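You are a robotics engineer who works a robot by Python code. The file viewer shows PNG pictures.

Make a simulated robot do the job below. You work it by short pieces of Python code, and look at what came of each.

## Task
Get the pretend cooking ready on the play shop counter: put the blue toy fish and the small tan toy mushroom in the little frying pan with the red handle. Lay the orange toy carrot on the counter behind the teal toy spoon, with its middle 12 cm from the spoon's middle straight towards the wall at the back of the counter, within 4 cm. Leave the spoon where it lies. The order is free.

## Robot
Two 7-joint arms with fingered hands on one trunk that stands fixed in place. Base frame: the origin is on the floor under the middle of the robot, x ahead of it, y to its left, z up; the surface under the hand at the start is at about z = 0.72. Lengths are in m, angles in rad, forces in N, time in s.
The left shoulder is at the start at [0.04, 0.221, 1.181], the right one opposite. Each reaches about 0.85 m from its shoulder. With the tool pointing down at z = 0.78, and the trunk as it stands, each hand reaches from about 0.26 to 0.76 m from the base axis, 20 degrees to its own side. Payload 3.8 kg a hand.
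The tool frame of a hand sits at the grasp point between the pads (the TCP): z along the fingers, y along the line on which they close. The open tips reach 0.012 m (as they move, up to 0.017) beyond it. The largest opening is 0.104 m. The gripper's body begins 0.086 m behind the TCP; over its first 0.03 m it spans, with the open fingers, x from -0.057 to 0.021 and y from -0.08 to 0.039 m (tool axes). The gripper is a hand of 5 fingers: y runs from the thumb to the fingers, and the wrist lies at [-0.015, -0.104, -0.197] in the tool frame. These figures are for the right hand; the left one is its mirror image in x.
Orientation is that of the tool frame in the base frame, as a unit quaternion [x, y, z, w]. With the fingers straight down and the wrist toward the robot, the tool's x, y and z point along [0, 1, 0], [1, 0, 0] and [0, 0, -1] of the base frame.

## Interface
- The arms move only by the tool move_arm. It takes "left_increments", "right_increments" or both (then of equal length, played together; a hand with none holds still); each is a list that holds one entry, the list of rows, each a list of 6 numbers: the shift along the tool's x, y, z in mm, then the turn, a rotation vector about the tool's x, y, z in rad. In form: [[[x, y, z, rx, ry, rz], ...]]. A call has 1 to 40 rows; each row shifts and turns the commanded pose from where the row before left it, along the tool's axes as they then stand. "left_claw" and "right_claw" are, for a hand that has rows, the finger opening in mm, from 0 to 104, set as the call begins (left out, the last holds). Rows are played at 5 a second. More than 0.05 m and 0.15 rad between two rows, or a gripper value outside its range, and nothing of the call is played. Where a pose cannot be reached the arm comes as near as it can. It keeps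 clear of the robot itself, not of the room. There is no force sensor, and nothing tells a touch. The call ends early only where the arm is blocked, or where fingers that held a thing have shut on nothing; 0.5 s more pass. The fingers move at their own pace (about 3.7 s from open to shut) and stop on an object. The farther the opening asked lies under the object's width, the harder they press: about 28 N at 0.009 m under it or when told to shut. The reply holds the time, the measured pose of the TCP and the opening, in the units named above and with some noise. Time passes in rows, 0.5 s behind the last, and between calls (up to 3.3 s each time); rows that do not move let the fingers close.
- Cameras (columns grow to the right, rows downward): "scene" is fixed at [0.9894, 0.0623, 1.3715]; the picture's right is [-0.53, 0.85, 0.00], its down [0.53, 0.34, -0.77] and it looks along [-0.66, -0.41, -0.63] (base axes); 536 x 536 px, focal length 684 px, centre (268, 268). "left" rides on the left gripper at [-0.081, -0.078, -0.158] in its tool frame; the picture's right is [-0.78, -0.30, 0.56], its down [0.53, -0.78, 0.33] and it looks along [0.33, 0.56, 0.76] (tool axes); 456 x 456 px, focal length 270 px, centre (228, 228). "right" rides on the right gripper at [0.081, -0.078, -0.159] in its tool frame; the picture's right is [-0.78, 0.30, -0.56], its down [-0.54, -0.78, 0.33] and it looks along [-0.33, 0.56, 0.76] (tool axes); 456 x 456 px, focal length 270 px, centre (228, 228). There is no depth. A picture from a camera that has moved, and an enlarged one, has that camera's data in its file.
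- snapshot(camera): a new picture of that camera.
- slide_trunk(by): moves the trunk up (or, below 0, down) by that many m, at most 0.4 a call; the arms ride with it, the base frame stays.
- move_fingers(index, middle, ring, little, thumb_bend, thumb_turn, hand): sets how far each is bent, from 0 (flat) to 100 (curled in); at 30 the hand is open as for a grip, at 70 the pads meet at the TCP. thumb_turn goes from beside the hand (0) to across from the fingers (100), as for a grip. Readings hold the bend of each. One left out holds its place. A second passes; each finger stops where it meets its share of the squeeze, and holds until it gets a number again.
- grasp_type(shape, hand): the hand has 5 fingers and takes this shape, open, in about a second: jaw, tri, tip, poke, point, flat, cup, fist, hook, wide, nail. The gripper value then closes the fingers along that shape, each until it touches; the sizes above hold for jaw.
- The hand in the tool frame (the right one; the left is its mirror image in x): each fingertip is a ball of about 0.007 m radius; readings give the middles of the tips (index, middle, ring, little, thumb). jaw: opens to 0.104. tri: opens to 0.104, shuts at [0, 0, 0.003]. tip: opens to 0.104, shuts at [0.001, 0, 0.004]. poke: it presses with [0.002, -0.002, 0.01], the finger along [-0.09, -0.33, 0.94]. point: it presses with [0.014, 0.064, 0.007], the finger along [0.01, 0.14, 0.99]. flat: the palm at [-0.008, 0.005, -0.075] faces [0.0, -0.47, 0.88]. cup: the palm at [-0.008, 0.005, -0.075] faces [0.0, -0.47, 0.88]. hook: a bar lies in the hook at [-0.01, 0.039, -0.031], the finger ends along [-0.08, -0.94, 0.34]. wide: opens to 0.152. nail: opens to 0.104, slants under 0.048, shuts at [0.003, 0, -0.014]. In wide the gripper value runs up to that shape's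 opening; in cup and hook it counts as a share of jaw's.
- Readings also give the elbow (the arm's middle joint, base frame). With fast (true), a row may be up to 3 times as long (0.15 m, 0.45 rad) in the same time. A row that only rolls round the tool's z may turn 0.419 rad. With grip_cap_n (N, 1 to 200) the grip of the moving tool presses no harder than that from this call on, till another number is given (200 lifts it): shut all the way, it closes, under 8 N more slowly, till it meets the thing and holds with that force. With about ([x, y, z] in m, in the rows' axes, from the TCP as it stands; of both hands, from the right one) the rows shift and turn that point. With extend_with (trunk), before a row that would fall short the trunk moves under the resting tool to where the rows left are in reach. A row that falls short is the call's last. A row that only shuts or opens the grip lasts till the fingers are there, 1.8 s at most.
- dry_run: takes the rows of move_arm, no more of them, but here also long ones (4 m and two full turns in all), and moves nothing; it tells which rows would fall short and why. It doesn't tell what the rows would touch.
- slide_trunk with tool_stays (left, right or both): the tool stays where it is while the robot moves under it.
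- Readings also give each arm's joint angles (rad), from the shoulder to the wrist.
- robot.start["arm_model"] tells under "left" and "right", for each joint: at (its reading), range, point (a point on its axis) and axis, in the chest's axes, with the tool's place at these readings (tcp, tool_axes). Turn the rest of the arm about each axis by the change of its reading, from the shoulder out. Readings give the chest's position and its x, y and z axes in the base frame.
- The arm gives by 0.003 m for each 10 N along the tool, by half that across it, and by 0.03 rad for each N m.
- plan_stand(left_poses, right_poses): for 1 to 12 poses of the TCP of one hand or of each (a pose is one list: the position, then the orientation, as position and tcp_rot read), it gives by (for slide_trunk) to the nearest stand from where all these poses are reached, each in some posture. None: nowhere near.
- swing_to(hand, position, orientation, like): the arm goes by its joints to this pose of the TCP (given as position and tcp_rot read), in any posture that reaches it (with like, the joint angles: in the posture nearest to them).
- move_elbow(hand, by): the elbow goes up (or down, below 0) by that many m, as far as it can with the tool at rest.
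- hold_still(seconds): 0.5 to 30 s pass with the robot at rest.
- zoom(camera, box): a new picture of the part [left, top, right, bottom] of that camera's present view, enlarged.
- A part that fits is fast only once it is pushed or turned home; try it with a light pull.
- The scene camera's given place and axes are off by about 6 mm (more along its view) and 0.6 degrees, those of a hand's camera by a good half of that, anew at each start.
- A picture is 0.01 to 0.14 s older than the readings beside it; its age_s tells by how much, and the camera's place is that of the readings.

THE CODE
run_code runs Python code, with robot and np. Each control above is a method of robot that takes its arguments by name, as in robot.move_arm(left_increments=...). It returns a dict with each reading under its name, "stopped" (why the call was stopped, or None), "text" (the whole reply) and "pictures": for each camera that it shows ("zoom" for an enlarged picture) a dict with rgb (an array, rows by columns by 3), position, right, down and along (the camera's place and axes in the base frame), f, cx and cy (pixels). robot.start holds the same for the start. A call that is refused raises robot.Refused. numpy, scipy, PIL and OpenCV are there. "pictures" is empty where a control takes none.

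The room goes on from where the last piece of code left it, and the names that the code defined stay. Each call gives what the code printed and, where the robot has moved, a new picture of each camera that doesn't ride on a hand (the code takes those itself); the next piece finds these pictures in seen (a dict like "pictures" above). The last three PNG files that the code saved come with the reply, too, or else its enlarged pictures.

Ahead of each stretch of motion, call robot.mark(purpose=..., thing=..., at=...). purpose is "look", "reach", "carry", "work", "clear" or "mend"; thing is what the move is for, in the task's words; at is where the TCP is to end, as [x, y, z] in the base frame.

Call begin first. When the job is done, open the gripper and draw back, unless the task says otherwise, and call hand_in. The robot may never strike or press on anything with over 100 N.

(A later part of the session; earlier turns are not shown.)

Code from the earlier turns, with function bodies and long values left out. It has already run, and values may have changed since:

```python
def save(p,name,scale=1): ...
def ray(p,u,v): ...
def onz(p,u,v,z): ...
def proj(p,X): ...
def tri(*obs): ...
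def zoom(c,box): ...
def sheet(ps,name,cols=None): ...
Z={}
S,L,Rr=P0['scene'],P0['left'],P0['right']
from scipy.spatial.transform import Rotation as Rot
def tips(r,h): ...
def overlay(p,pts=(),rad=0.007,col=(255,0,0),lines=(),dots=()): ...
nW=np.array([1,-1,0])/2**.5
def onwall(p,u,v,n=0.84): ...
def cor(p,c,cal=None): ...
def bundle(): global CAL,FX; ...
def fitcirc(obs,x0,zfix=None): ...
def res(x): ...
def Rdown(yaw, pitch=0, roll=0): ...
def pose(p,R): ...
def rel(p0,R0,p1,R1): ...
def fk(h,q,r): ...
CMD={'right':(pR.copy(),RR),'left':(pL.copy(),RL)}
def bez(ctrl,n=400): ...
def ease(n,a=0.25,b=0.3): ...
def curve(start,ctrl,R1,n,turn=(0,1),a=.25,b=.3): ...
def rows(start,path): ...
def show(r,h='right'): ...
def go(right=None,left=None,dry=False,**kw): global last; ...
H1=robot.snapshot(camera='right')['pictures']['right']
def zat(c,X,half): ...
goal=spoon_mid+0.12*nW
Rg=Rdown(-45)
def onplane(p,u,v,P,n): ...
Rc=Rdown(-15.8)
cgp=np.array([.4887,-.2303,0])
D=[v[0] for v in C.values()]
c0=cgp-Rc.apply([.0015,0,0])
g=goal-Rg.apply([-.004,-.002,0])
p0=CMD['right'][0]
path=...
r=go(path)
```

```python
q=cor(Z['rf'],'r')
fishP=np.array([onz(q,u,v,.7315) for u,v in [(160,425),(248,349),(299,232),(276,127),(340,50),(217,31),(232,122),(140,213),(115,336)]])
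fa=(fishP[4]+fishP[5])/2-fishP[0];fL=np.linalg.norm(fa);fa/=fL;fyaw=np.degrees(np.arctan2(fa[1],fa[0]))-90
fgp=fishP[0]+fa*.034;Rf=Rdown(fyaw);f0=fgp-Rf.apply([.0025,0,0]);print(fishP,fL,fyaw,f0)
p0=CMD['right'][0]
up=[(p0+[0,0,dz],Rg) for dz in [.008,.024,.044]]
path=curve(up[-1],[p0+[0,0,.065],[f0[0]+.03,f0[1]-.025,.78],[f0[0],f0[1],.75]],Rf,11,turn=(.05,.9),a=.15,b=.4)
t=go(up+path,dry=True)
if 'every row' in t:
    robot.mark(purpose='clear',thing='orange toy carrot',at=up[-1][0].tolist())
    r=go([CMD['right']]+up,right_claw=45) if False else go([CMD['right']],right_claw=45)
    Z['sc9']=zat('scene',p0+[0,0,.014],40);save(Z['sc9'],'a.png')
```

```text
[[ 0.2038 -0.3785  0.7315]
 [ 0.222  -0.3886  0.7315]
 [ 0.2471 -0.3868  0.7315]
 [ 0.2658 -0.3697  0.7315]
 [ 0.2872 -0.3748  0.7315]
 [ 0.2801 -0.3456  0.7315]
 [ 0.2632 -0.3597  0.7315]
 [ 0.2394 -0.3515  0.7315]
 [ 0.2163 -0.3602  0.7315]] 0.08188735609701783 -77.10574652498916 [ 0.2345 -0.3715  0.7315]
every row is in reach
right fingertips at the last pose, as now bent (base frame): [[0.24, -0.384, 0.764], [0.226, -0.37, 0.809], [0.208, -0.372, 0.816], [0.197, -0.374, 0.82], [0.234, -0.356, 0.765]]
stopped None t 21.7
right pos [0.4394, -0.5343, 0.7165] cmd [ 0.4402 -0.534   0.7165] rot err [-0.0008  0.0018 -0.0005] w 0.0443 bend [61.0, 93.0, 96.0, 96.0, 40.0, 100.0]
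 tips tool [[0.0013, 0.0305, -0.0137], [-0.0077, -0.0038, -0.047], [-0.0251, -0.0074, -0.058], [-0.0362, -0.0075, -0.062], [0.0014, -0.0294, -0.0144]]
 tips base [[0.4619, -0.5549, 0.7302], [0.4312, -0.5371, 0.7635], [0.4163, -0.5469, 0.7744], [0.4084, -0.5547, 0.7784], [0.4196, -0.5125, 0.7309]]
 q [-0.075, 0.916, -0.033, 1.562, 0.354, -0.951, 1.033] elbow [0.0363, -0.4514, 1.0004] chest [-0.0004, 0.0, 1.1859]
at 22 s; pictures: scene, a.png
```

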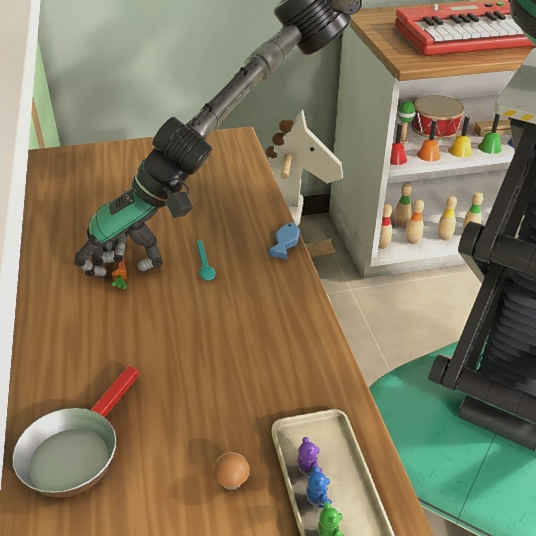

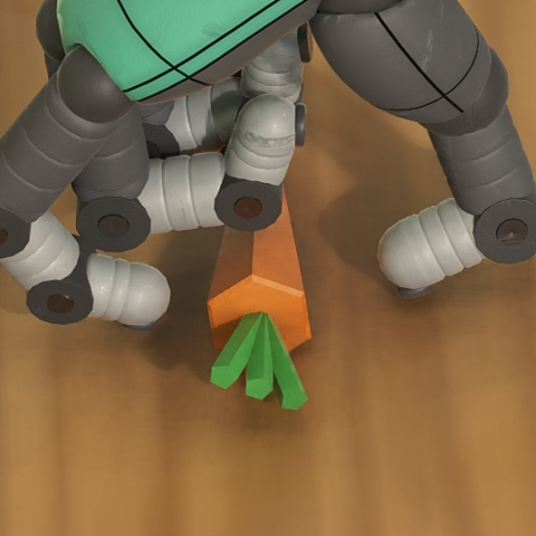

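```python
r9=last
robot.mark(purpose='reach',thing='blue toy fish',at=[float(f0[0]),float(f0[1]),.7148])
r=go(up+path)
Z['rf1']=zat('right',[.243,-.37,.74],70);Z['sf1']=zat('scene',[.243,-.37,.745],40)
ol=[list(fishP)+[fishP[0]]]
sheet([overlay(cor(Z['rf1'],'r'),lines=ol,dots=[fgp]),overlay(cor(Z['sf1'],'s'),lines=ol,dots=[fgp])],'a.png')
R9=Rot.from_quat(r9['right_tcp_rot']);P9=np.array(r9['right_position']);xa=R9.apply([1,0,0]);q=cor(Z['sc9'],'s')
for nm,u,v,x in [('itip',140,290,.001),('inail',150,326,.005),('dip',58,303,.009),('pip',-3,232,.012),('ttip',411,255,.001),('tnail',398,294,.005),('ip',512,231,.010),('mdip',247,208,-.001),('mpip',112,224,0)]:
    print(nm,R9.inv().apply(onplane(q,u,v,P9+xa*x,xa)-P9))
```

```text
stopped None t 25.0
right pos [0.2344, -0.3715, 0.7489] cmd [ 0.2345 -0.3715  0.75  ] rot err [ 0.0015  0.0042 -0.0036] w 0.0443 bend [61.0, 93.0, 95.0, 96.0, 40.0, 100.0]
 tips tool [[0.0013, 0.0305, -0.0137], [-0.0077, -0.0038, -0.047], [-0.0243, -0.007, -0.0556], [-0.0369, -0.0084, -0.0622], [0.0014, -0.0294, -0.0144]]
 tips base [[0.2425, -0.4009, 0.7626], [0.2259, -0.3697, 0.7959], [0.2089, -0.3703, 0.8044], [0.1963, -0.3718, 0.811], [0.229, -0.3426, 0.7634]]
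 q [-0.688, 0.623, 0.037, 2.379, -0.18, -1.623, 1.763] elbow [-0.109, -0.3914, 0.9966] chest [-0.0005, 0.0001, 1.1861]
a.png [(456, 456), (536, 536)]
itip [ 0.001   0.028  -0.0145]
inail [ 0.005   0.0271 -0.0073]
dip [ 0.009   0.0448 -0.0204]
pip [ 0.012   0.0538 -0.0439]
ttip [ 0.001  -0.0306 -0.0139]
tnail [ 0.005  -0.0266 -0.0067]
ip [ 0.01   -0.0528 -0.0238]
mdip [-0.001   0.0026 -0.0313]
mpip [ 0.      0.0312 -0.0327]
at 25 s; pictures: scene, a.png
```

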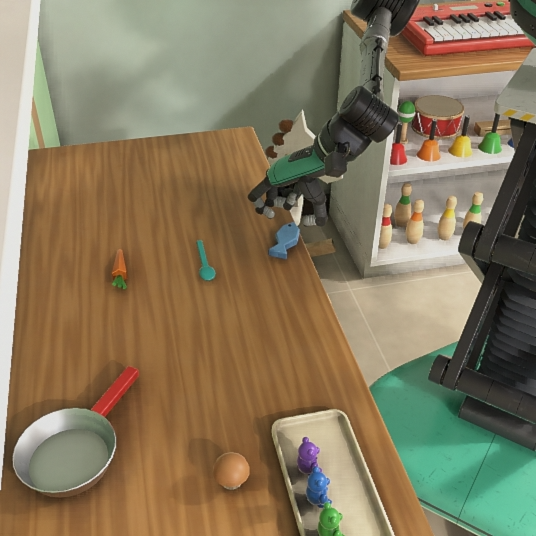

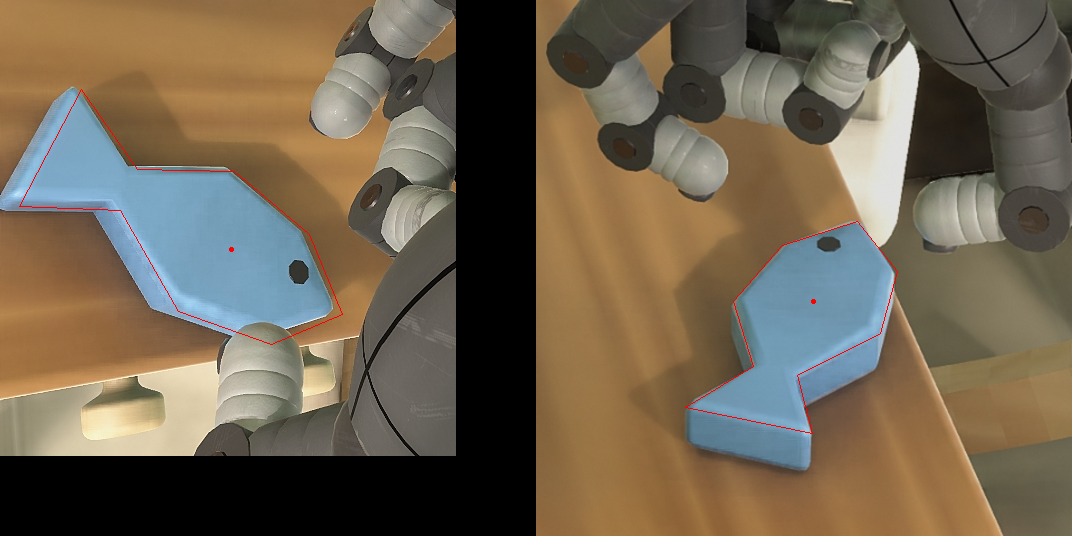

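```python
r=go(curve(CMD['right'],[[f0[0],f0[1],.7143]],Rf,4,a=.1,b=.6))
r=go([CMD['right']],right_claw=0,grip_cap_n=6)
Z['rf2']=zat('right',[.243,-.37,.73],75);Z['sf2']=zat('scene',[.243,-.37,.735],42)
sheet([overlay(cor(Z['rf2'],'r'),lines=ol,dots=[fgp]),overlay(cor(Z['sf2'],'s'),lines=ol,dots=[fgp])],'a.png')
```

```text
stopped None t 26.1
right pos [0.2353, -0.3729, 0.7143] cmd [ 0.2345 -0.3715  0.7143] rot err [ 0.0018  0.0022 -0.0036] w 0.0443 bend [61.0, 93.0, 95.0, 96.0, 40.0, 100.0]
 tips tool [[0.0013, 0.0305, -0.0137], [-0.0077, -0.0038, -0.047], [-0.0243, -0.007, -0.0556], [-0.0369, -0.0084, -0.0622], [0.0014, -0.0294, -0.0144]]
 tips base [[0.2435, -0.4023, 0.7279], [0.2269, -0.371, 0.7613], [0.2099, -0.3717, 0.7699], [0.1973, -0.3732, 0.7764], [0.23, -0.344, 0.7288]]
 q [-0.654, 0.614, -0.026, 2.274, -0.216, -1.553, 1.803] elbow [-0.1034, -0.3912, 0.9888] chest [-0.0004, 0.0001, 1.1857]
stopped None t 27.4
right pos [0.2352, -0.3728, 0.7144] cmd [ 0.2345 -0.3715  0.7143] rot err [ 0.0018  0.0022 -0.0036] w 0.0298 bend [71.0, 95.0, 98.0, 98.0, 50.0, 100.0]
 tips tool [[0.0016, 0.0217, -0.014], [-0.0082, -0.0033, -0.0504], [-0.0255, -0.0078, -0.059], [-0.0354, -0.0082, -0.0653], [0.0018, -0.0245, -0.0153]]
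 tips base [[0.2417, -0.3936, 0.7284], [0.2264, -0.3716, 0.7648], [0.2085, -0.3711, 0.7734], [0.1987, -0.373, 0.7796], [0.2314, -0.3486, 0.7297]]
 q [-0.654, 0.614, -0.026, 2.274, -0.216, -1.553, 1.803] elbow [-0.1034, -0.3912, 0.9888] chest [-0.0004, 0.0001, 1.1857]
a.png [(456, 456), (536, 536)]
at 27 s; pictures: scene, a.png
```

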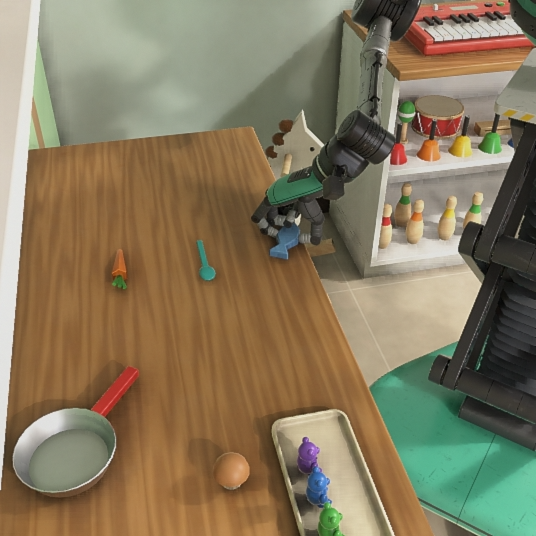

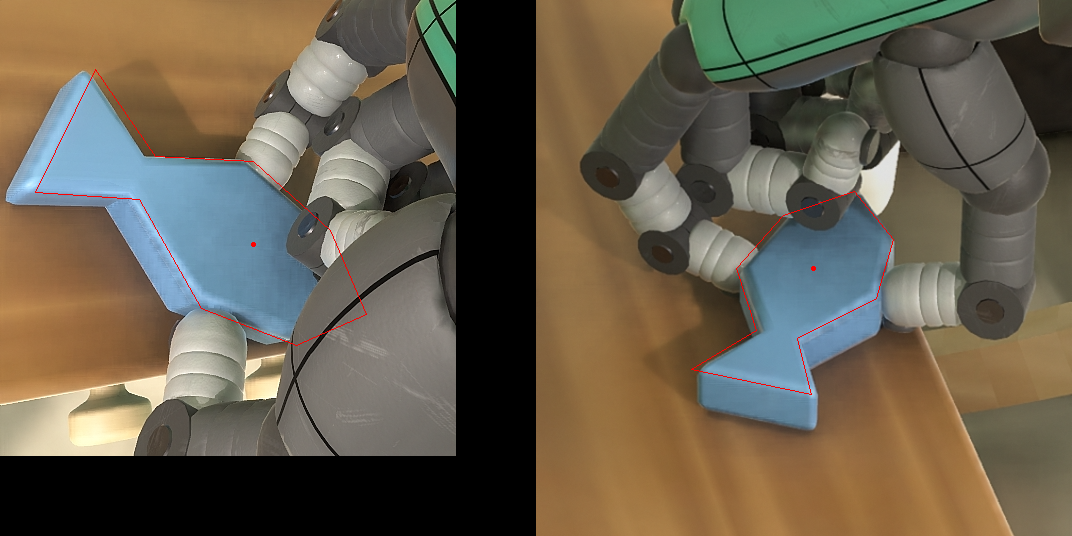

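```python
pan=np.array([.718,-.3671,.7215])
robot.mark(purpose='carry',thing='blue toy fish',at=[.72,-.371,.722])
p0=CMD['right'][0]
r=go([(p0+[dx,0,dz],Rf) for dx,dz in [(0,.006),(0,.014),(.003,.022),(.010,.030)]])
Z['rf3']=zat('right',[.253,-.37,.76],75);Z['sf3']=zat('scene',[.253,-.37,.76],42)
ol3=[[x+[.01,0,.03] for x in ol[0]]]
sheet([overlay(cor(Z['rf3'],'r'),lines=ol3),overlay(cor(Z['sf3'],'s'),lines=ol3)],'a.png')
for y in [-45,-60]:
    for p in [[.72,-.371,.722],[.64,-.37,.775],[.67,-.37,.775],[.70,-.37,.775]]:
        print(y,p,robot.dry_run(right_increments=[[rel(*CMD['right'],p,Rdown(y))]])['text'].split('\n')[0])
```

```text
stopped None t 28.6
right pos [0.2456, -0.3731, 0.7431] cmd [ 0.2445 -0.3715  0.7443] rot err [ 0.0018  0.0022 -0.0036] w 0.0284 bend [71.0, 100.0, 100.0, 100.0, 50.0, 100.0]
 tips tool [[0.0016, 0.0217, -0.014], [-0.0074, -0.0033, -0.059], [-0.0245, -0.0041, -0.0663], [-0.0371, -0.0063, -0.0701], [0.0013, -0.0227, -0.0148]]
 tips base [[0.2521, -0.3939, 0.7571], [0.2375, -0.3717, 0.8021], [0.2207, -0.3748, 0.8094], [0.2079, -0.3755, 0.8131], [0.2417, -0.3507, 0.7579]]
 q [-0.635, 0.637, 0.014, 2.346, -0.166, -1.634, 1.765] elbow [-0.0954, -0.3933, 0.9889] chest [-0.0002, 0.0, 1.1855]
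a.png [(456, 456), (536, 536)]
-45 [0.72, -0.371, 0.722] right hand would fall short: row 1 (row 1: the arm is stretched; short by 0.039 m and 0.052 rad; the last pose is in reach with the trunk moved by -0.15 m; with extend_with the robot looks for a place from which the rows are in reach)
-45 [0.64, -0.37, 0.775] every row is in reach
-45 [0.67, -0.37, 0.775] every row is in reach
-45 [0.7, -0.37, 0.775] every row is in reach
-60 [0.72, -0.371, 0.722] right hand would fall short: row 1 (row 1: the arm is stretched; short by 0.056 m and 0.035 rad; the last pose is in reach with the trunk moved by -0.15 m; with extend_with the robot looks for a place from which the rows are in reach)
-60 [0.64, -0.37, 0.775] every row is in reach
-60 [0.67, -0.37, 0.775] every row is in reach
-60 [0.7, -0.37, 0.775] right hand would fall short: row 1 (row 1: the arm is stretched; short by 0.012 m and 0.0 rad; the last pose is in reach with the trunk moved by -0.1 m; with extend_with the robot looks for a place from which the rows are in reach)
at 29 s; pictures: scene, a.png
```

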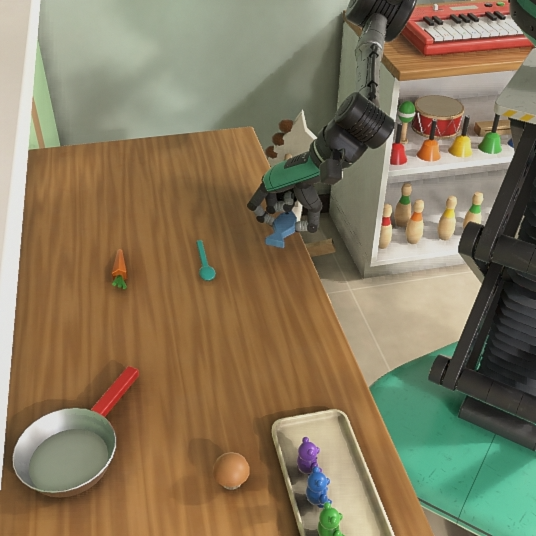

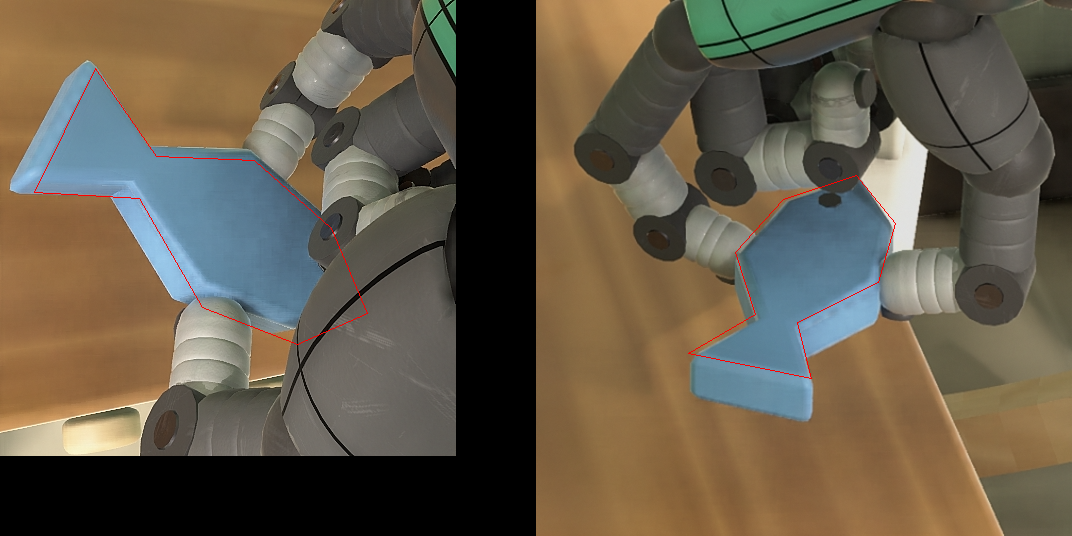

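```python
Rp=Rdown(-55)
p0=CMD['right'][0]
path=curve(CMD['right'],[[.40,-.371,.755],[.53,-.37,.768],[.67,-.37,.765]],Rp,15,turn=(.05,.9),a=.3,b=.35)
t=go(path,dry=True)
if 'every row' in t:
    r=go(path)
    if not r['stopped'] and r['right_gripper_width']>.024:
        r=robot.slide_trunk(by=-0.16,tool_stays='right');last=r;print(r['text'])
    Z['rf4']=zat('right',np.array(r['right_position'])+[.02,0,0],90);Z['sf4']=zat('scene',[.69,-.37,.755],75)
    sheet([Z['rf4'],Z['sf4']],'a.png')
```

```text
every row is in reach
right fingertips at the last pose, as now bent (base frame): [[0.684, -0.387, 0.779], [0.662, -0.373, 0.824], [0.647, -0.381, 0.831], [0.636, -0.387, 0.835], [0.658, -0.35, 0.78]]
stopped None t 31.9
right pos [0.6695, -0.3712, 0.7676] cmd [ 0.67  -0.37   0.765] rot err [ 0.0025 -0.0013  0.0015] w 0.0283 bend [71.0, 100.0, 100.0, 100.0, 50.0, 100.0]
 tips tool [[0.0016, 0.0217, -0.014], [-0.0074, -0.0033, -0.059], [-0.0245, -0.0041, -0.0663], [-0.0371, -0.0063, -0.0701], [0.0013, -0.0227, -0.0148]]
 tips base [[0.6833, -0.3881, 0.7815], [0.6617, -0.3728, 0.8266], [0.6472, -0.3819, 0.8339], [0.6356, -0.3874, 0.8378], [0.6576, -0.3519, 0.7825]]
 q [0.965, 0.286, -0.419, 0.696, -0.08, -1.169, 1.14] elbow [0.2744, -0.292, 1.0214] chest [0.0006, 0.0, 1.1865]
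time: 34.9
left_position: [0.4711, 0.1696, 0.8699]
left_tcp_rot: [0.707, 0.707, 0.002, 0.0]
left_gripper_width: 0.1038
left_shape: jaw
left_bend: [30.0, 30.0, 30.0, 30.0, 30.0, 97.0]
left_fingertips: [[-0.0062, 0.058, 0.0029], [0.0111, 0.0586, 0.0042], [0.0275, 0.06, -0.0004], [0.0427, 0.0573, -0.0189], [-0.0006, -0.059, 0.0019]]
left_joint angles: [1.035, 0.724, -0.405, 2.429, 0.77, -2.012, 0.874]
left_elbow: [0.2733, 0.4071, 0.8433]
right_position: [0.67, -0.3715, 0.7685]
right_tcp_rot: [0.954, 0.299, 0.002, 0.001]
right_gripper_width: 0.0283
right_shape: nail
right_bend: [71.0, 100.0, 100.0, 100.0, 50.0, 100.0]
right_fingertips: [[0.0016, 0.0217, -0.014], [-0.0074, -0.0033, -0.059], [-0.0245, -0.0041, -0.0663], [-0.0371, -0.0063, -0.0701], [0.0013, -0.0227, -0.0148]]
right_joint angles: [1.091, 0.492, -0.309, 1.47, 0.044, -1.768, 0.995]
right_elbow: [0.3028, -0.35, 0.828]
trunk travel left (down, up): [-0.097, 0.359]
chest position: [0.0653, 0.0006, 1.0114]
chest axes: [[0.9445, 0.0, -0.3285], [0.0, 1.0, 0.0], [0.3285, 0.0, 0.9445]]
a.png [(456, 456), (536, 536)]
at 35 s; pictures: scene, a.png
```

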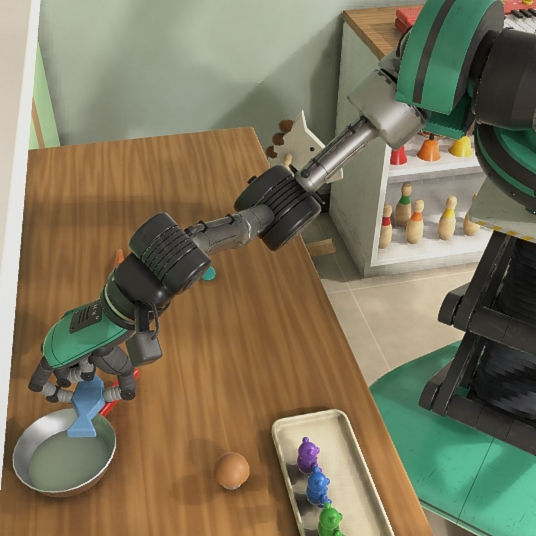

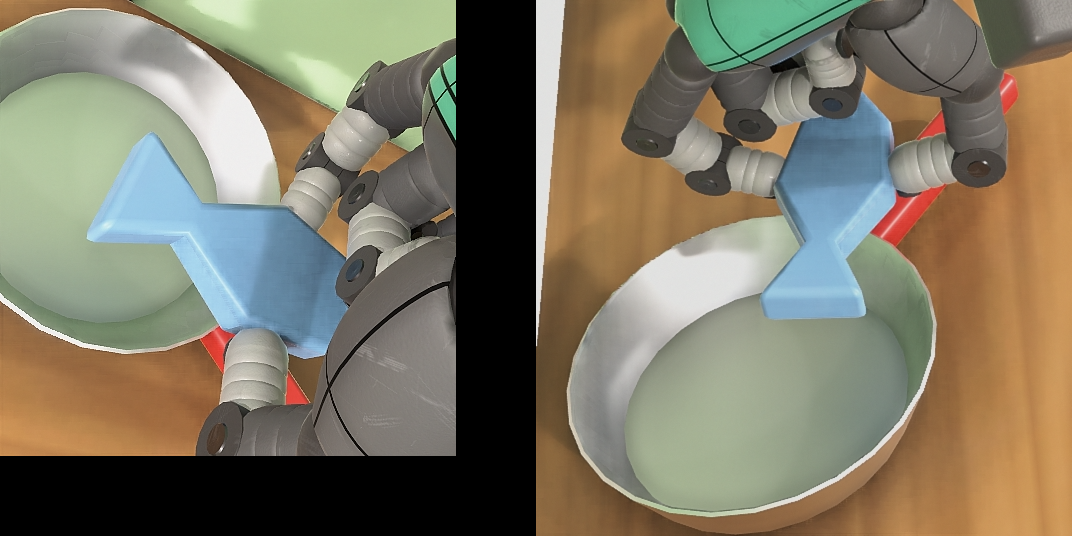

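```python
Pn,Rn=np.array(last['right_position']),Rot.from_quat(last['right_tcp_rot'])
qr,qs=cor(Z['rf4'],'r'),cor(Z['sf4'],'s')
for nm,a,b in [('tailA',(153,134),(763,296)),('tailB',(94,229),(863,296)),('neckA',(202,204),(805,243)),('neckB',(188,234),(843,250)),('wideA',(289,208),(777,185)),('wideB',(243,322),(894,182))]:
    X,e=tri((qr,*a),(qs,b[0]-536,b[1]));print(nm,X,e,Rn.inv().apply(X-Pn))
xa=Rn.apply([1,0,0]);ya=Rn.apply([0,1,0])
print('nose',Rn.inv().apply(onplane(qs,866-536,94,Pn-xa*.031,xa)-Pn))
for nm,u,v,x in [('dip',708,181,.009),('pip',644,141,.012),('ip',979,168,.010)]:
    print(nm,Rn.inv().apply(onplane(qs,u-536,v,Pn+xa*x,xa)-Pn))
th=np.linspace(0,2*np.pi,60)
circ=lambda c,rad,z:[np.array([c[0]+rad*np.cos(t),c[1]+rad*np.sin(t),z]) for t in th]
PL=[circ(pan,.0545,.7447),circ(pan,.0435,.7215)]
sheet([overlay(qr,tips(last,'right')[[0,4]],lines=PL),overlay(qs,tips(last,'right')[[0,4]],lines=PL)],'a.png')
print(fk('right',last['right_joint angles'],last))
```

```text
tailA [ 0.7194 -0.3509  0.7881] [0.0001, 0.0001] [ 0.0524  0.0114 -0.0194]
tailB [ 0.7045 -0.3257  0.7893] [0.0001, 0.0001] [ 0.0545 -0.0178 -0.0206]
neckA [ 0.6989 -0.354   0.7883] [0.0, 0.0] [ 0.0338  0.0022 -0.0197]
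neckB [ 0.6939 -0.3457  0.7867] [0.0016, 0.0016] [ 0.0344 -0.0075 -0.0182]
wideA [ 0.6877 -0.3764  0.7893] [0.0003, 0.0003] [ 0.0118  0.0142 -0.0207]
wideB [ 0.6705 -0.3445  0.7938] [0.0006, 0.0006] [ 0.0159 -0.0218 -0.0253]
nose [-0.031  -0.0053 -0.0125]
dip [ 0.009   0.0353 -0.0199]
pip [ 0.012   0.0493 -0.0423]
ip [ 0.01   -0.0468 -0.023 ]
a.png [(456, 456), (536, 536)]
(array([ 0.67  , -0.3703,  0.7685]), array([[ 0.8192,  0.5735,  0.0052],
       [ 0.5735, -0.8192, -0.0006],
       [ 0.004 ,  0.0035, -1.    ]]), array([[ 0.103 , -0.1513,  0.9986],
       [ 0.103 , -0.2203,  0.9986],
       [ 0.1561, -0.2618,  0.9424],
       [ 0.3031, -0.3504,  0.8277],
       [ 0.4075, -0.3421,  0.8578],
       [ 0.5967, -0.2932,  0.9653],
       [ 0.6159, -0.3204,  0.9215]]))
at 35 s; pictures: a.png
```

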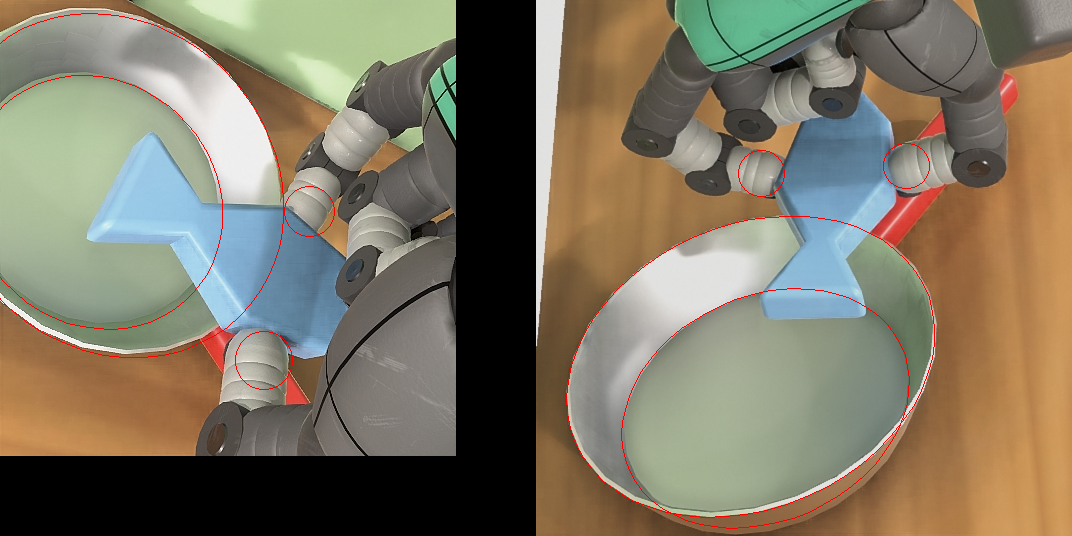

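```python
def cyl(y,z,rad,x0,x1):
    return np.array([[x,y+rad*np.cos(t),z+rad*np.sin(t)] for x in np.linspace(x0,x1,4) for t in np.linspace(0,2*np.pi,24)])
sp=Rot.random(120,random_state=0).apply([0,0,1])
def caps(a,b,rad): return np.concatenate([np.array(a)*(1-t)+np.array(b)*t+rad*sp for t in np.linspace(0,1,6)])
def handpts(o):
    it,dip,pip,tt,ip=[.0015,.0215+o,-.014],[.002,.0365+o,-.0203],[.004,.0493+o*.5,-.043],[.001,-.023-o,-.0148],[.001,-.047-o,-.0233]
    return np.concatenate([caps(it,dip,.0063),caps(dip,pip,.0065),cyl(dip[1],dip[2],.007,-.005,.009),cyl(pip[1],pip[2],.008,-.004,.012),caps(tt,ip,.0078),cyl(ip[1],ip[2],.0085,-.008,.010)])
def pandist(P):
    rr=np.hypot(P[:,0]-pan[0],P[:,1]-pan[1]);Q=np.c_[rr,P[:,2]];a=np.array([.0435,.7215]);b=np.array([.054,.7447])
    t=np.clip((Q-a)@(b-a)/((b-a)@(b-a)),0,1);d=np.linalg.norm(Q-(a+t[:,None]*(b-a)),axis=1)
    out=((Q-a)@np.array([(b-a)[1],-(b-a)[0]])>0)&(P[:,2]<.7447)
    return np.where(out,-d,d).min()
for pit in [0,-4,-8]:
  Rq=Rdown(-55,pit)
  for oy in [.002,.004,.006,.008]:
    row=[]
    for z in [.718,.720,.722,.724,.726,.728]:
        c=pan+Rp.apply([-.0125,oy,0]);c[2]=z
        row.append(tuple(round(float(pandist(c+Rq.apply(handpts(o))))*1000,1) for o in (0,.004)))
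    print(pit,oy,row)
```

```text
0 0.002 [(-5.2, -8.6), (-4.4, -7.8), (-3.6, -7.0), (-2.8, -6.4), (-1.7, -5.3), (-0.1, -3.7)]
0 0.004 [(-3.5, -6.9), (-2.7, -6.1), (-1.9, -5.3), (-1.0, -4.6), (-0.0, -3.5), (1.3, -1.8)]
0 0.006 [(-1.9, -5.3), (-1.1, -4.5), (-0.3, -3.7), (0.6, -2.9), (1.4, -2.1), (2.2, -1.3)]
0 0.008 [(-3.6, -7.1), (-2.8, -6.2), (-2.0, -5.4), (-1.1, -4.6), (-0.3, -4.0), (0.5, -3.2)]
-4 0.002 [(-2.4, -5.6), (-1.5, -5.0), (-0.7, -4.0), (0.8, -2.5), (1.7, -0.9), (3.4, -0.1)]
-4 0.004 [(-2.4, -5.9), (-1.6, -5.1), (-0.7, -4.3), (0.1, -3.5), (0.9, -2.6), (1.7, -1.8)]
-4 0.006 [(-4.2, -7.7), (-3.3, -6.8), (-2.5, -6.0), (-1.6, -5.2), (-0.8, -4.4), (0.0, -3.5)]
-4 0.008 [(-6.1, -9.4), (-5.0, -8.6), (-4.2, -7.8), (-3.4, -6.9), (-2.5, -6.1), (-1.7, -5.3)]
-8 0.002 [(-4.4, -7.3), (-3.0, -5.8), (-1.4, -4.8), (-0.3, -4.0), (0.5, -3.1), (1.3, -2.3)]
-8 0.004 [(-6.4, -9.3), (-5.0, -7.7), (-3.3, -6.6), (-2.0, -5.7), (-1.2, -4.9), (-0.4, -4.0)]
-8 0.006 [(-8.4, -11.3), (-6.9, -9.7), (-5.3, -8.6), (-3.9, -7.4), (-2.9, -6.6), (-2.1, -5.8)]
-8 0.008 [(-10.3, -13.2), (-8.9, -11.7), (-7.3, -10.6), (-5.9, -9.4), (-4.7, -8.3), (-3.8, -7.5)]
at 35 s; pictures: none, as the robot has not moved
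```

```python
pin=np.array([.0015,0,-.0145])
fishT=np.array([[x,y-.002,z] for x,y in [(-.030,0),(-.014,.0145),(-.014,-.0145),(.0105,.018),(.0105,-.018),(.052,.0145),(.052,-.0145)] for z in (-.0055,-.019)])
def relpose(ro,ox,oy,z):
    Rq=Rdown(-55,0,-ro);c=pan+Rp.apply([ox,oy,0]);c[2]=z;return c-Rq.apply(pin),Rq
for ro,ox,z in [(8,-.009,.738),(10,-.0085,.7395),(12,-.008,.741)]:
    for oy in [.004,.005,.006]:
        c,Rq=relpose(ro,ox,oy,z);F=c+Rq.apply(fishT)
        print(ro,oy,z,[round(float(pandist(c+Rq.apply(handpts(o))))*1000,1) for o in (0,.0025,.004)],'fish',round(pandist(F)*1000,1),F[:,2].min().round(4),F[0,2].round(4))
c,Rq=relpose(10,-.0085,.005,.7395)
CMD['right']=(np.array([.670,-.371,.768]),Rp)
path=curve(CMD['right'],[[c[0],c[1],.765],[c[0],c[1],.762],[c[0],c[1],c[2]+.012]],Rq,7,turn=(.1,1),a=.3,b=.5)
go(path+[(c,Rq)],dry=True);print(c)
print([round(pandist(p+R.apply(np.r_[fishT,handpts(0)]))*1000,1) for p,R in path])
```

```text
8 0.004 0.738 [0.2, -2.1, -3.6] fish 0.6 0.7221 0.7335
8 0.005 0.738 [1.1, -1.2, -2.6] fish 0.3 0.7221 0.7335
8 0.006 0.738 [1.4, -0.8, -2.1] fish -0.1 0.7221 0.7335
10 0.004 0.7395 [1.3, -0.9, -2.3] fish 0.6 0.7219 0.7361
10 0.005 0.7395 [2.1, -0.0, -1.4] fish 0.3 0.7219 0.7361
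10 0.006 0.7395 [2.3, 0.1, -1.2] fish -0.1 0.7219 0.7361
12 0.004 0.741 [2.4, 0.6, -0.8] fish 0.7 0.7217 0.7387
12 0.005 0.741 [3.1, 1.5, 0.1] fish 0.3 0.7217 0.7387
12 0.006 0.741 [3.2, 1.0, -0.4] fish -0.0 0.7217 0.7387
every row is in reach
right fingertips at the last pose, as now bent (base frame): [[0.726, -0.394, 0.738], [0.711, -0.375, 0.784], [0.697, -0.383, 0.793], [0.687, -0.388, 0.799], [0.701, -0.357, 0.738]]
[ 0.7106 -0.3784  0.7255]
[np.float64(28.5), np.float64(27.8), np.float64(27.5), np.float64(19.2), np.float64(10.3), np.float64(6.5), np.float64(5.2)]
at 35 s; pictures: scene
```

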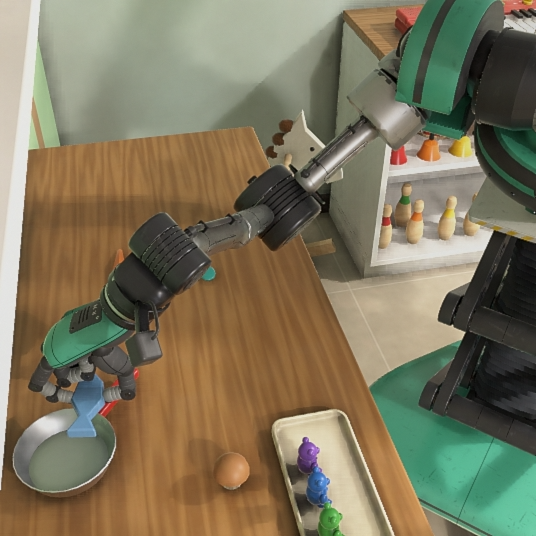

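```python
wn=[onz(qr,218,0,.719)@nW,onz(qr,340,110,.719)@nW,onz(cor(H1,'r'),401/2,0,.719)@nW,onz(cor(H1,'r'),665/2,372/2,.719)@nW,onz(cor(L,'l'),350,102,.719)@nW]
c,Rq=relpose(11,-.0082,.005,.7403)
hn=((c+Rq.apply(handpts(.004)))@nW).max();print(np.array(wn),hn)
if hn<min(wn)-.003:
    path=curve(CMD['right'],[[c[0],c[1],.765],[c[0],c[1],.762],[c[0],c[1],c[2]+.010]],Rq,7,turn=(.1,1),a=.3,b=.5)
    r=go(path)
    Z['rf5']=zat('right',pan+[0,0,.01],100);Z['sf5']=zat('scene',pan+[0,0,.02],65)
    sheet([overlay(cor(Z['rf5'],'r'),tips(last,'right')[[0,4]],lines=PL),overlay(cor(Z['sf5'],'s'),tips(last,'right')[[0,4]],lines=PL)],'a.png')
```

```text
[0.8695 0.8482 0.8447 0.8436 0.8433] 0.8319149069070493
stopped None t 36.7
right pos [0.7109, -0.3785, 0.7348] cmd [ 0.7107 -0.3783  0.7364] rot err [-0.0041 -0.0005  0.0033] w 0.0283 bend [71.0, 100.0, 100.0, 100.0, 50.0, 100.0]
 tips tool [[0.0016, 0.0217, -0.014], [-0.0074, -0.0033, -0.059], [-0.0245, -0.0041, -0.0663], [-0.0371, -0.0063, -0.0701], [0.0013, -0.0227, -0.0148]]
 tips base [[0.7268, -0.3938, 0.7483], [0.7122, -0.3733, 0.7941], [0.699, -0.3814, 0.8045], [0.6882, -0.3862, 0.8107], [0.7013, -0.3575, 0.749]]
 q [1.318, 0.365, -0.456, 0.995, -0.061, -1.662, 0.932] elbow [0.3448, -0.3129, 0.8638] chest [0.0655, 0.0005, 1.0114]
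a.png [(456, 456), (536, 536)]
at 37 s; pictures: scene, a.png
```

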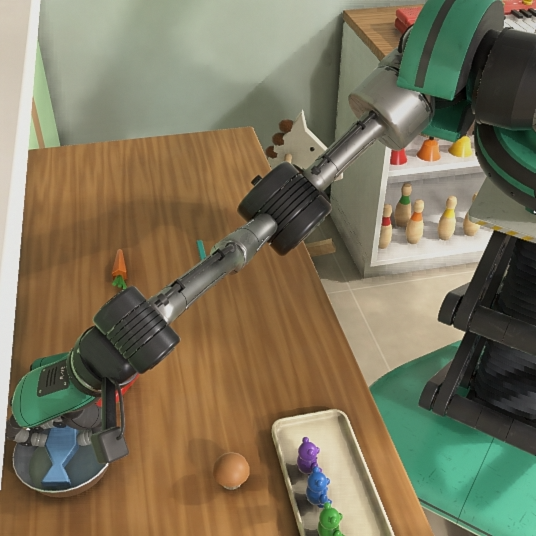

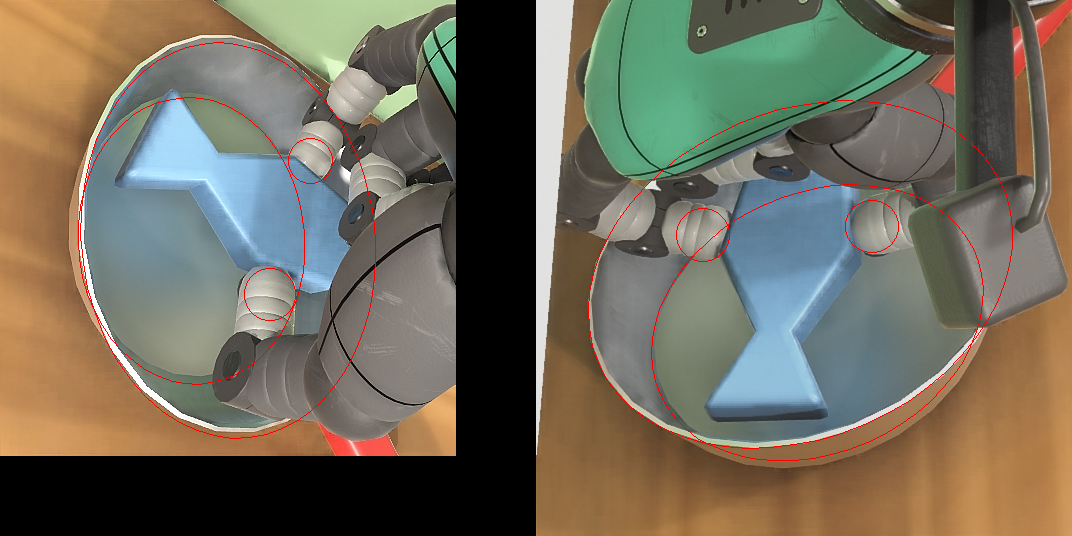

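```python
c1=c+[0,0,.0006]+Rp.apply([0,.0005,0])
r=go(curve(CMD['right'],[c1],Rq,2,a=0,b=.7))
robot.mark(purpose='clear',thing='blue toy fish',at=(c1+[0,0,.05]).tolist())
r=go([CMD['right']],right_claw=37)
Z['rf6']=zat('right',pan+[0,0,.01],100);Z['sf6']=zat('scene',pan+[0,0,.02],65)
sheet([overlay(cor(Z['rf6'],'r'),lines=PL),overlay(cor(Z['sf6'],'s'),lines=PL)],'a.png')
```

```text
stopped None t 37.4
right pos [0.7107, -0.3804, 0.7276] cmd [ 0.711  -0.3787  0.727 ] rot err [-0.0045  0.0014  0.0053] w 0.0283 bend [71.0, 100.0, 100.0, 100.0, 50.0, 100.0]
 tips tool [[0.0016, 0.0217, -0.014], [-0.0074, -0.0033, -0.059], [-0.0245, -0.0041, -0.0663], [-0.0371, -0.0063, -0.0701], [0.0013, -0.0227, -0.0148]]
 tips base [[0.7265, -0.3958, 0.7412], [0.7118, -0.3752, 0.7869], [0.6987, -0.3833, 0.7973], [0.6879, -0.3881, 0.8034], [0.7011, -0.3594, 0.7418]]
 q [1.311, 0.361, -0.456, 0.977, -0.065, -1.641, 0.939] elbow [0.3471, -0.3102, 0.8653] chest [0.0654, -0.0004, 1.0112]
stopped None t 38.9
right pos [0.7118, -0.3792, 0.728] cmd [ 0.711  -0.3787  0.727 ] rot err [-0.0089  0.0021  0.0057] w 0.0379 bend [71.0, 100.0, 100.0, 100.0, 41.0, 100.0]
 tips tool [[0.002, 0.0218, -0.0153], [-0.0074, -0.0033, -0.059], [-0.0245, -0.0041, -0.0663], [-0.0371, -0.0063, -0.0701], [0.0016, -0.0243, -0.0149]]
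 tips base [[0.7281, -0.3942, 0.7429], [0.7128, -0.3738, 0.7873], [0.6996, -0.3819, 0.7977], [0.6887, -0.3866, 0.8038], [0.7015, -0.3566, 0.7421]]
 q [1.311, 0.361, -0.456, 0.979, -0.066, -1.639, 0.939] elbow [0.3471, -0.3102, 0.8653] chest [0.0655, -0.0005, 1.0111]
a.png [(456, 456), (536, 536)]
at 39 s; pictures: scene, a.png
```

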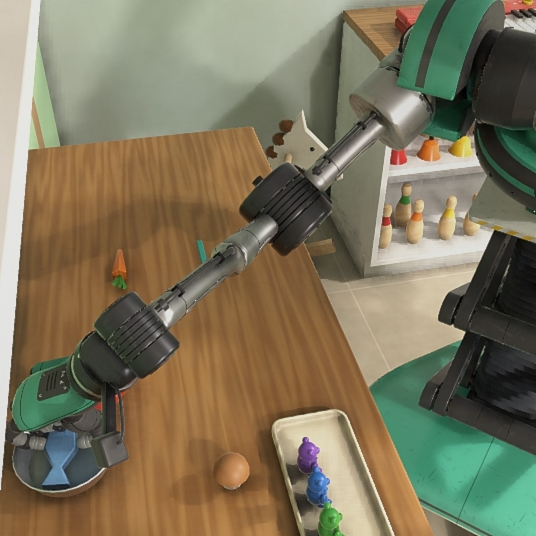

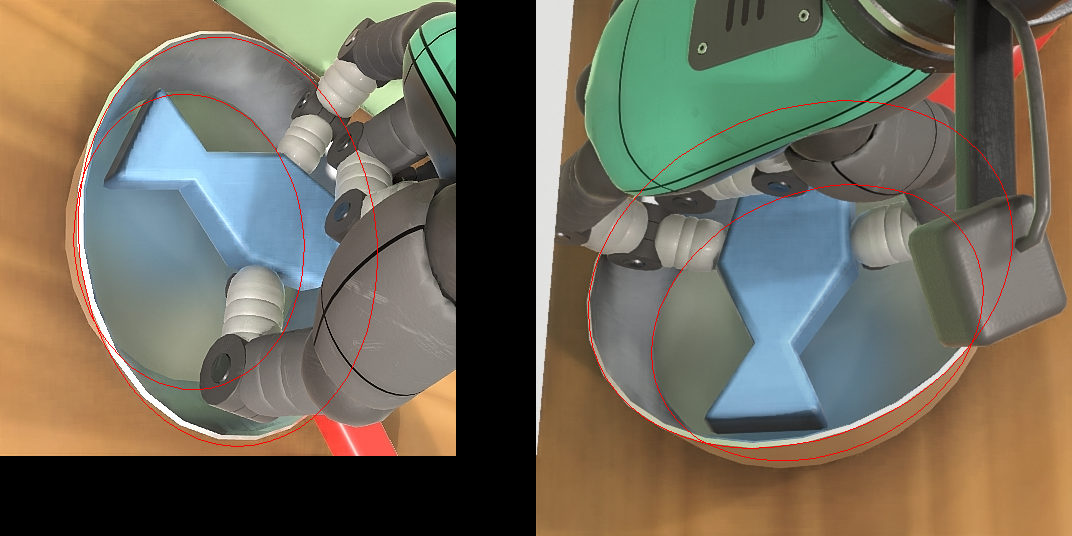

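```python
Z['rf7']=zat('right',c1+[0,0,.01],85);Z['sf7']=zat('scene',pan+[0,0,.02],62)
save(Z['rf7'],'a.png',2);save(Z['sf7'],'b.png',2)
```

```text
at 39 s; pictures: a.png, b.png
```

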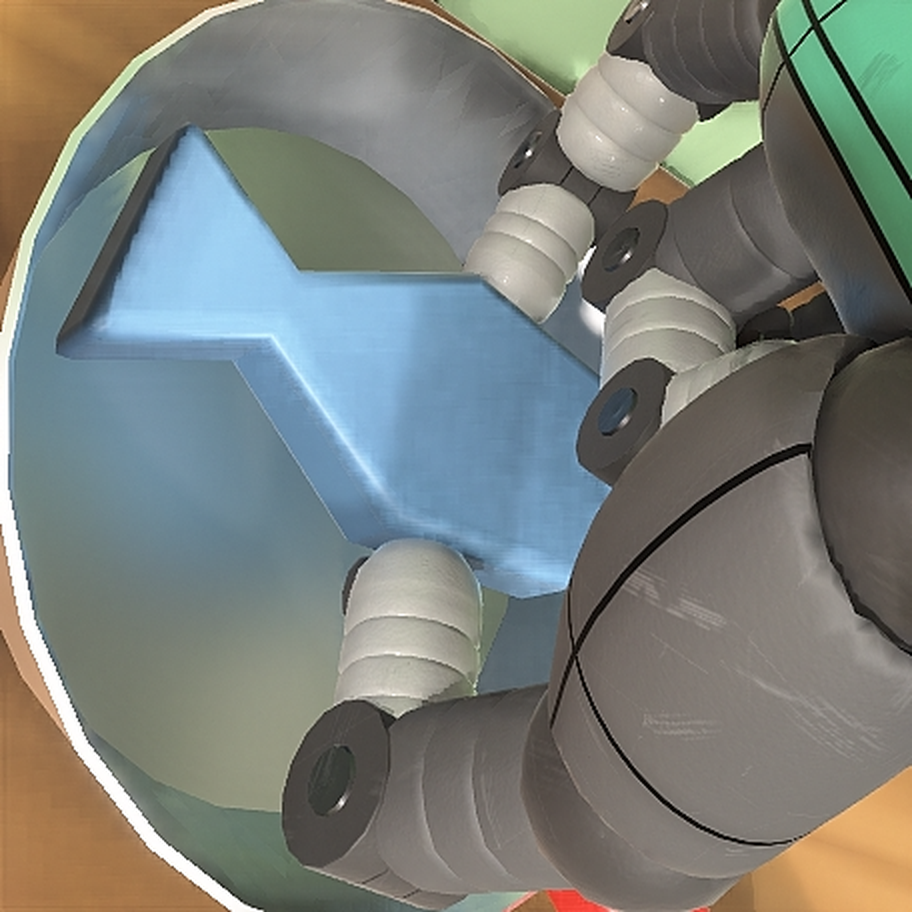

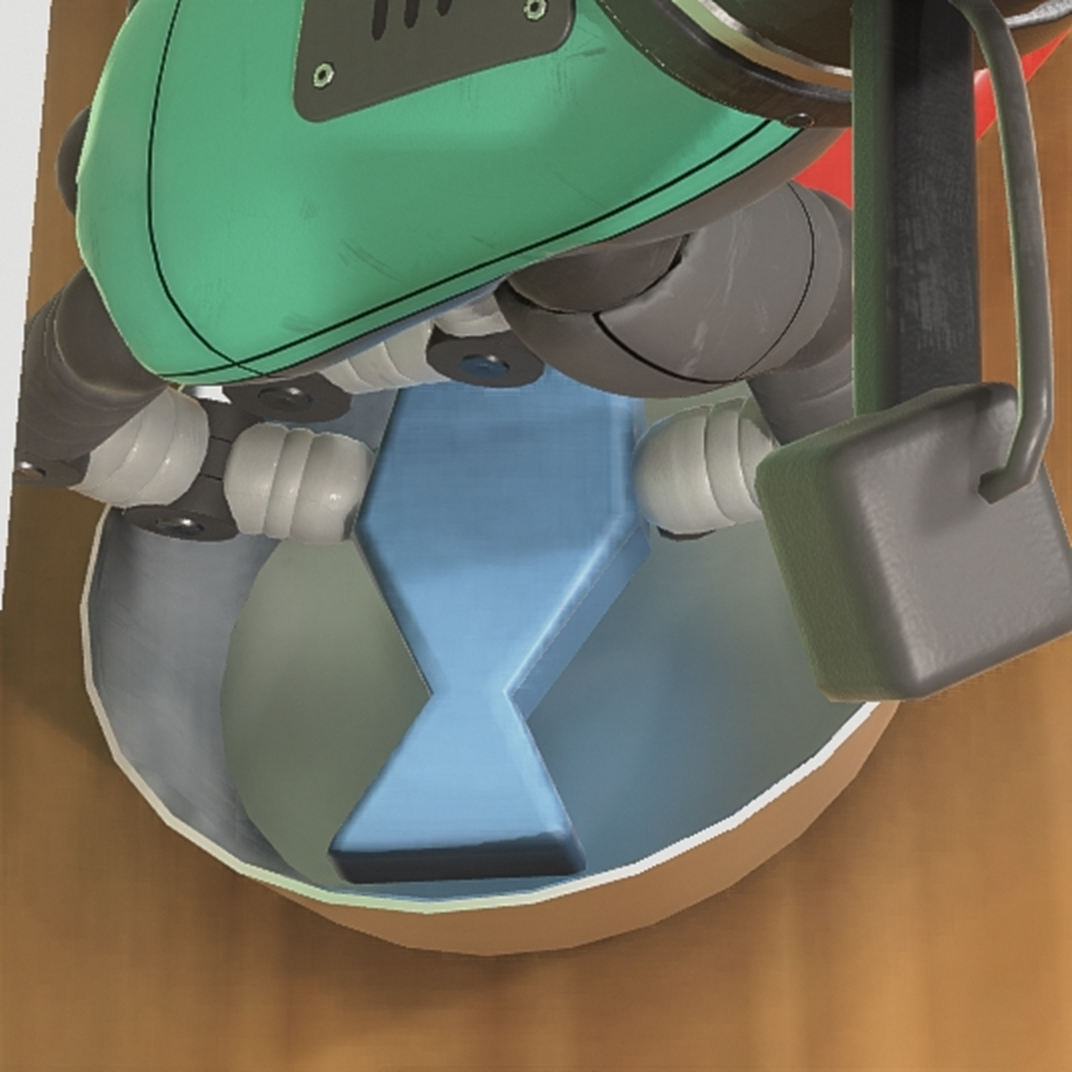

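```python
r=go([CMD['right']],right_claw=43)
Z['rf8']=zat('right',pan+[0,0,.01],100);Z['sf8']=zat('scene',pan+[0,0,.02],65)
sheet([overlay(cor(Z['rf8'],'r'),lines=PL),overlay(cor(Z['sf8'],'s'),lines=PL)],'a.png')
```

```text
stopped None t 39.8
right pos [0.7126, -0.3791, 0.7336] cmd [ 0.711  -0.3787  0.727 ] rot err [-0.0101  0.0059  0.0058] w 0.0491 bend [55.0, 93.0, 96.0, 97.0, 38.0, 100.0]
 tips tool [[0.0006, 0.0359, -0.0137], [-0.0081, -0.0045, -0.048], [-0.0249, -0.0083, -0.0575], [-0.0363, -0.0096, -0.0631], [0.0003, -0.039, -0.0128]]
 tips base [[0.7356, -0.4067, 0.7473], [0.7105, -0.3744, 0.7822], [0.6961, -0.3796, 0.7946], [0.687, -0.3843, 0.8022], [0.6925, -0.3454, 0.7457]]
 q [1.316, 0.361, -0.456, 0.979, -0.066, -1.642, 0.939] elbow [0.3483, -0.3146, 0.8672] chest [0.0654, 0.0008, 1.0105]
a.png [(456, 456), (536, 536)]
at 40 s; pictures: scene, a.png
```

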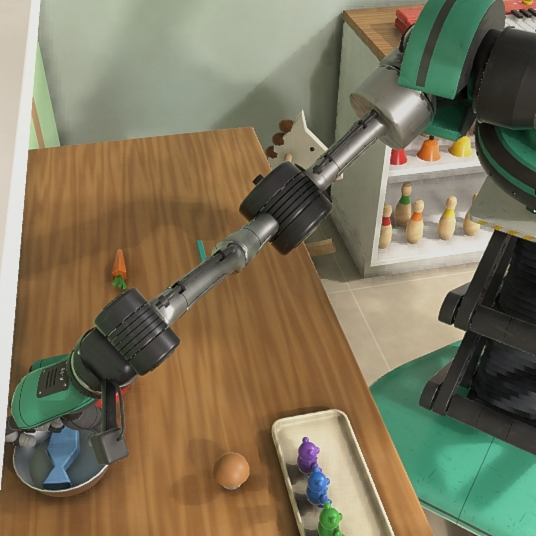

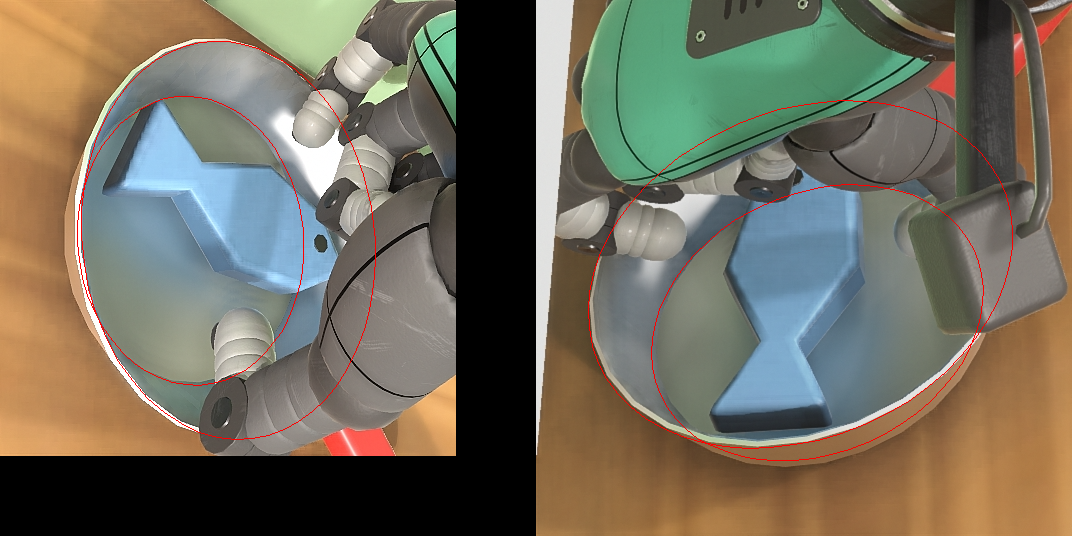

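```python
p0=CMD['right'][0];e=p0+np.array([0,0,.04])-nW*.015
robot.mark(purpose='clear',thing='blue toy fish',at=(e+[0,0,.07]).tolist())
r=go(curve(CMD['right'],[p0+[0,0,.035],e],Rdown(-52,0,-4),4,turn=(.4,1),a=.3,b=.3))
r=robot.slide_trunk(by=0.07);last=r;print(r['text'])
Z['rf9']=zat('right',pan+[0,0,.01],70);Z['sf9']=zat('scene',pan+[0,0,.02],65)
sheet([overlay(cor(Z['rf9'],'r'),lines=PL),overlay(cor(Z['sf9'],'s'),lines=PL)],'a.png')
```

```text
stopped None t 41.0
right pos [0.7003, -0.3695, 0.7644] cmd [ 0.7004 -0.3681  0.767 ] rot err [-0.0076 -0.0005 -0.0009] w 0.0434 bend [63.0, 93.0, 95.0, 96.0, 41.0, 100.0]
 tips tool [[0.0022, 0.0288, -0.014], [-0.0086, -0.0041, -0.0464], [-0.0241, -0.0068, -0.0565], [-0.0356, -0.0081, -0.062], [0.0008, -0.0284, -0.0146]]
 tips base [[0.7205, -0.3901, 0.7784], [0.6934, -0.3693, 0.8113], [0.68, -0.3762, 0.8224], [0.6705, -0.382, 0.8287], [0.6842, -0.3459, 0.7787]]
 q [1.215, 0.429, -0.372, 1.26, 0.005, -1.703, 0.913] elbow [0.329, -0.332, 0.8468] chest [0.0648, -0.0006, 1.0104]
time: 42.4
left_position: [0.4726, 0.1697, 0.9369]
left_tcp_rot: [0.707, 0.707, 0.0, -0.002]
left_gripper_width: 0.1038
left_shape: jaw
left_bend: [30.0, 30.0, 30.0, 30.0, 30.0, 97.0]
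left_fingertips: [[-0.0062, 0.058, 0.0029], [0.0111, 0.0586, 0.0042], [0.0275, 0.06, -0.0004], [0.0427, 0.0573, -0.0189], [-0.0006, -0.059, 0.0019]]
left_joint angles: [0.887, 0.665, -0.41, 2.328, 0.67, -1.958, 0.78]
left_elbow: [0.2368, 0.3919, 0.9127]
right_position: [0.7014, -0.3676, 0.8325]
right_tcp_rot: [0.945, 0.326, -0.035, 0.013]
right_gripper_width: 0.0434
right_shape: nail
right_bend: [63.0, 93.0, 95.0, 96.0, 41.0, 100.0]
right_fingertips: [[0.0022, 0.0288, -0.014], [-0.0086, -0.0041, -0.0464], [-0.0236, -0.0069, -0.0547], [-0.0356, -0.0081, -0.062], [0.0008, -0.0284, -0.0146]]
right_joint angles: [1.162, 0.248, -0.192, 1.031, -0.227, -1.574, 0.808]
right_elbow: [0.3182, -0.289, 0.9387]
trunk travel left (down, up): [-0.167, 0.289]
chest position: [0.0349, -0.0005, 1.0893]
chest axes: [[0.9757, 0.0, -0.219], [0.0, 1.0, 0.0001], [0.219, -0.0001, 0.9757]]
a.png [(456, 456), (536, 536)]
at 42 s; pictures: scene, a.png
```

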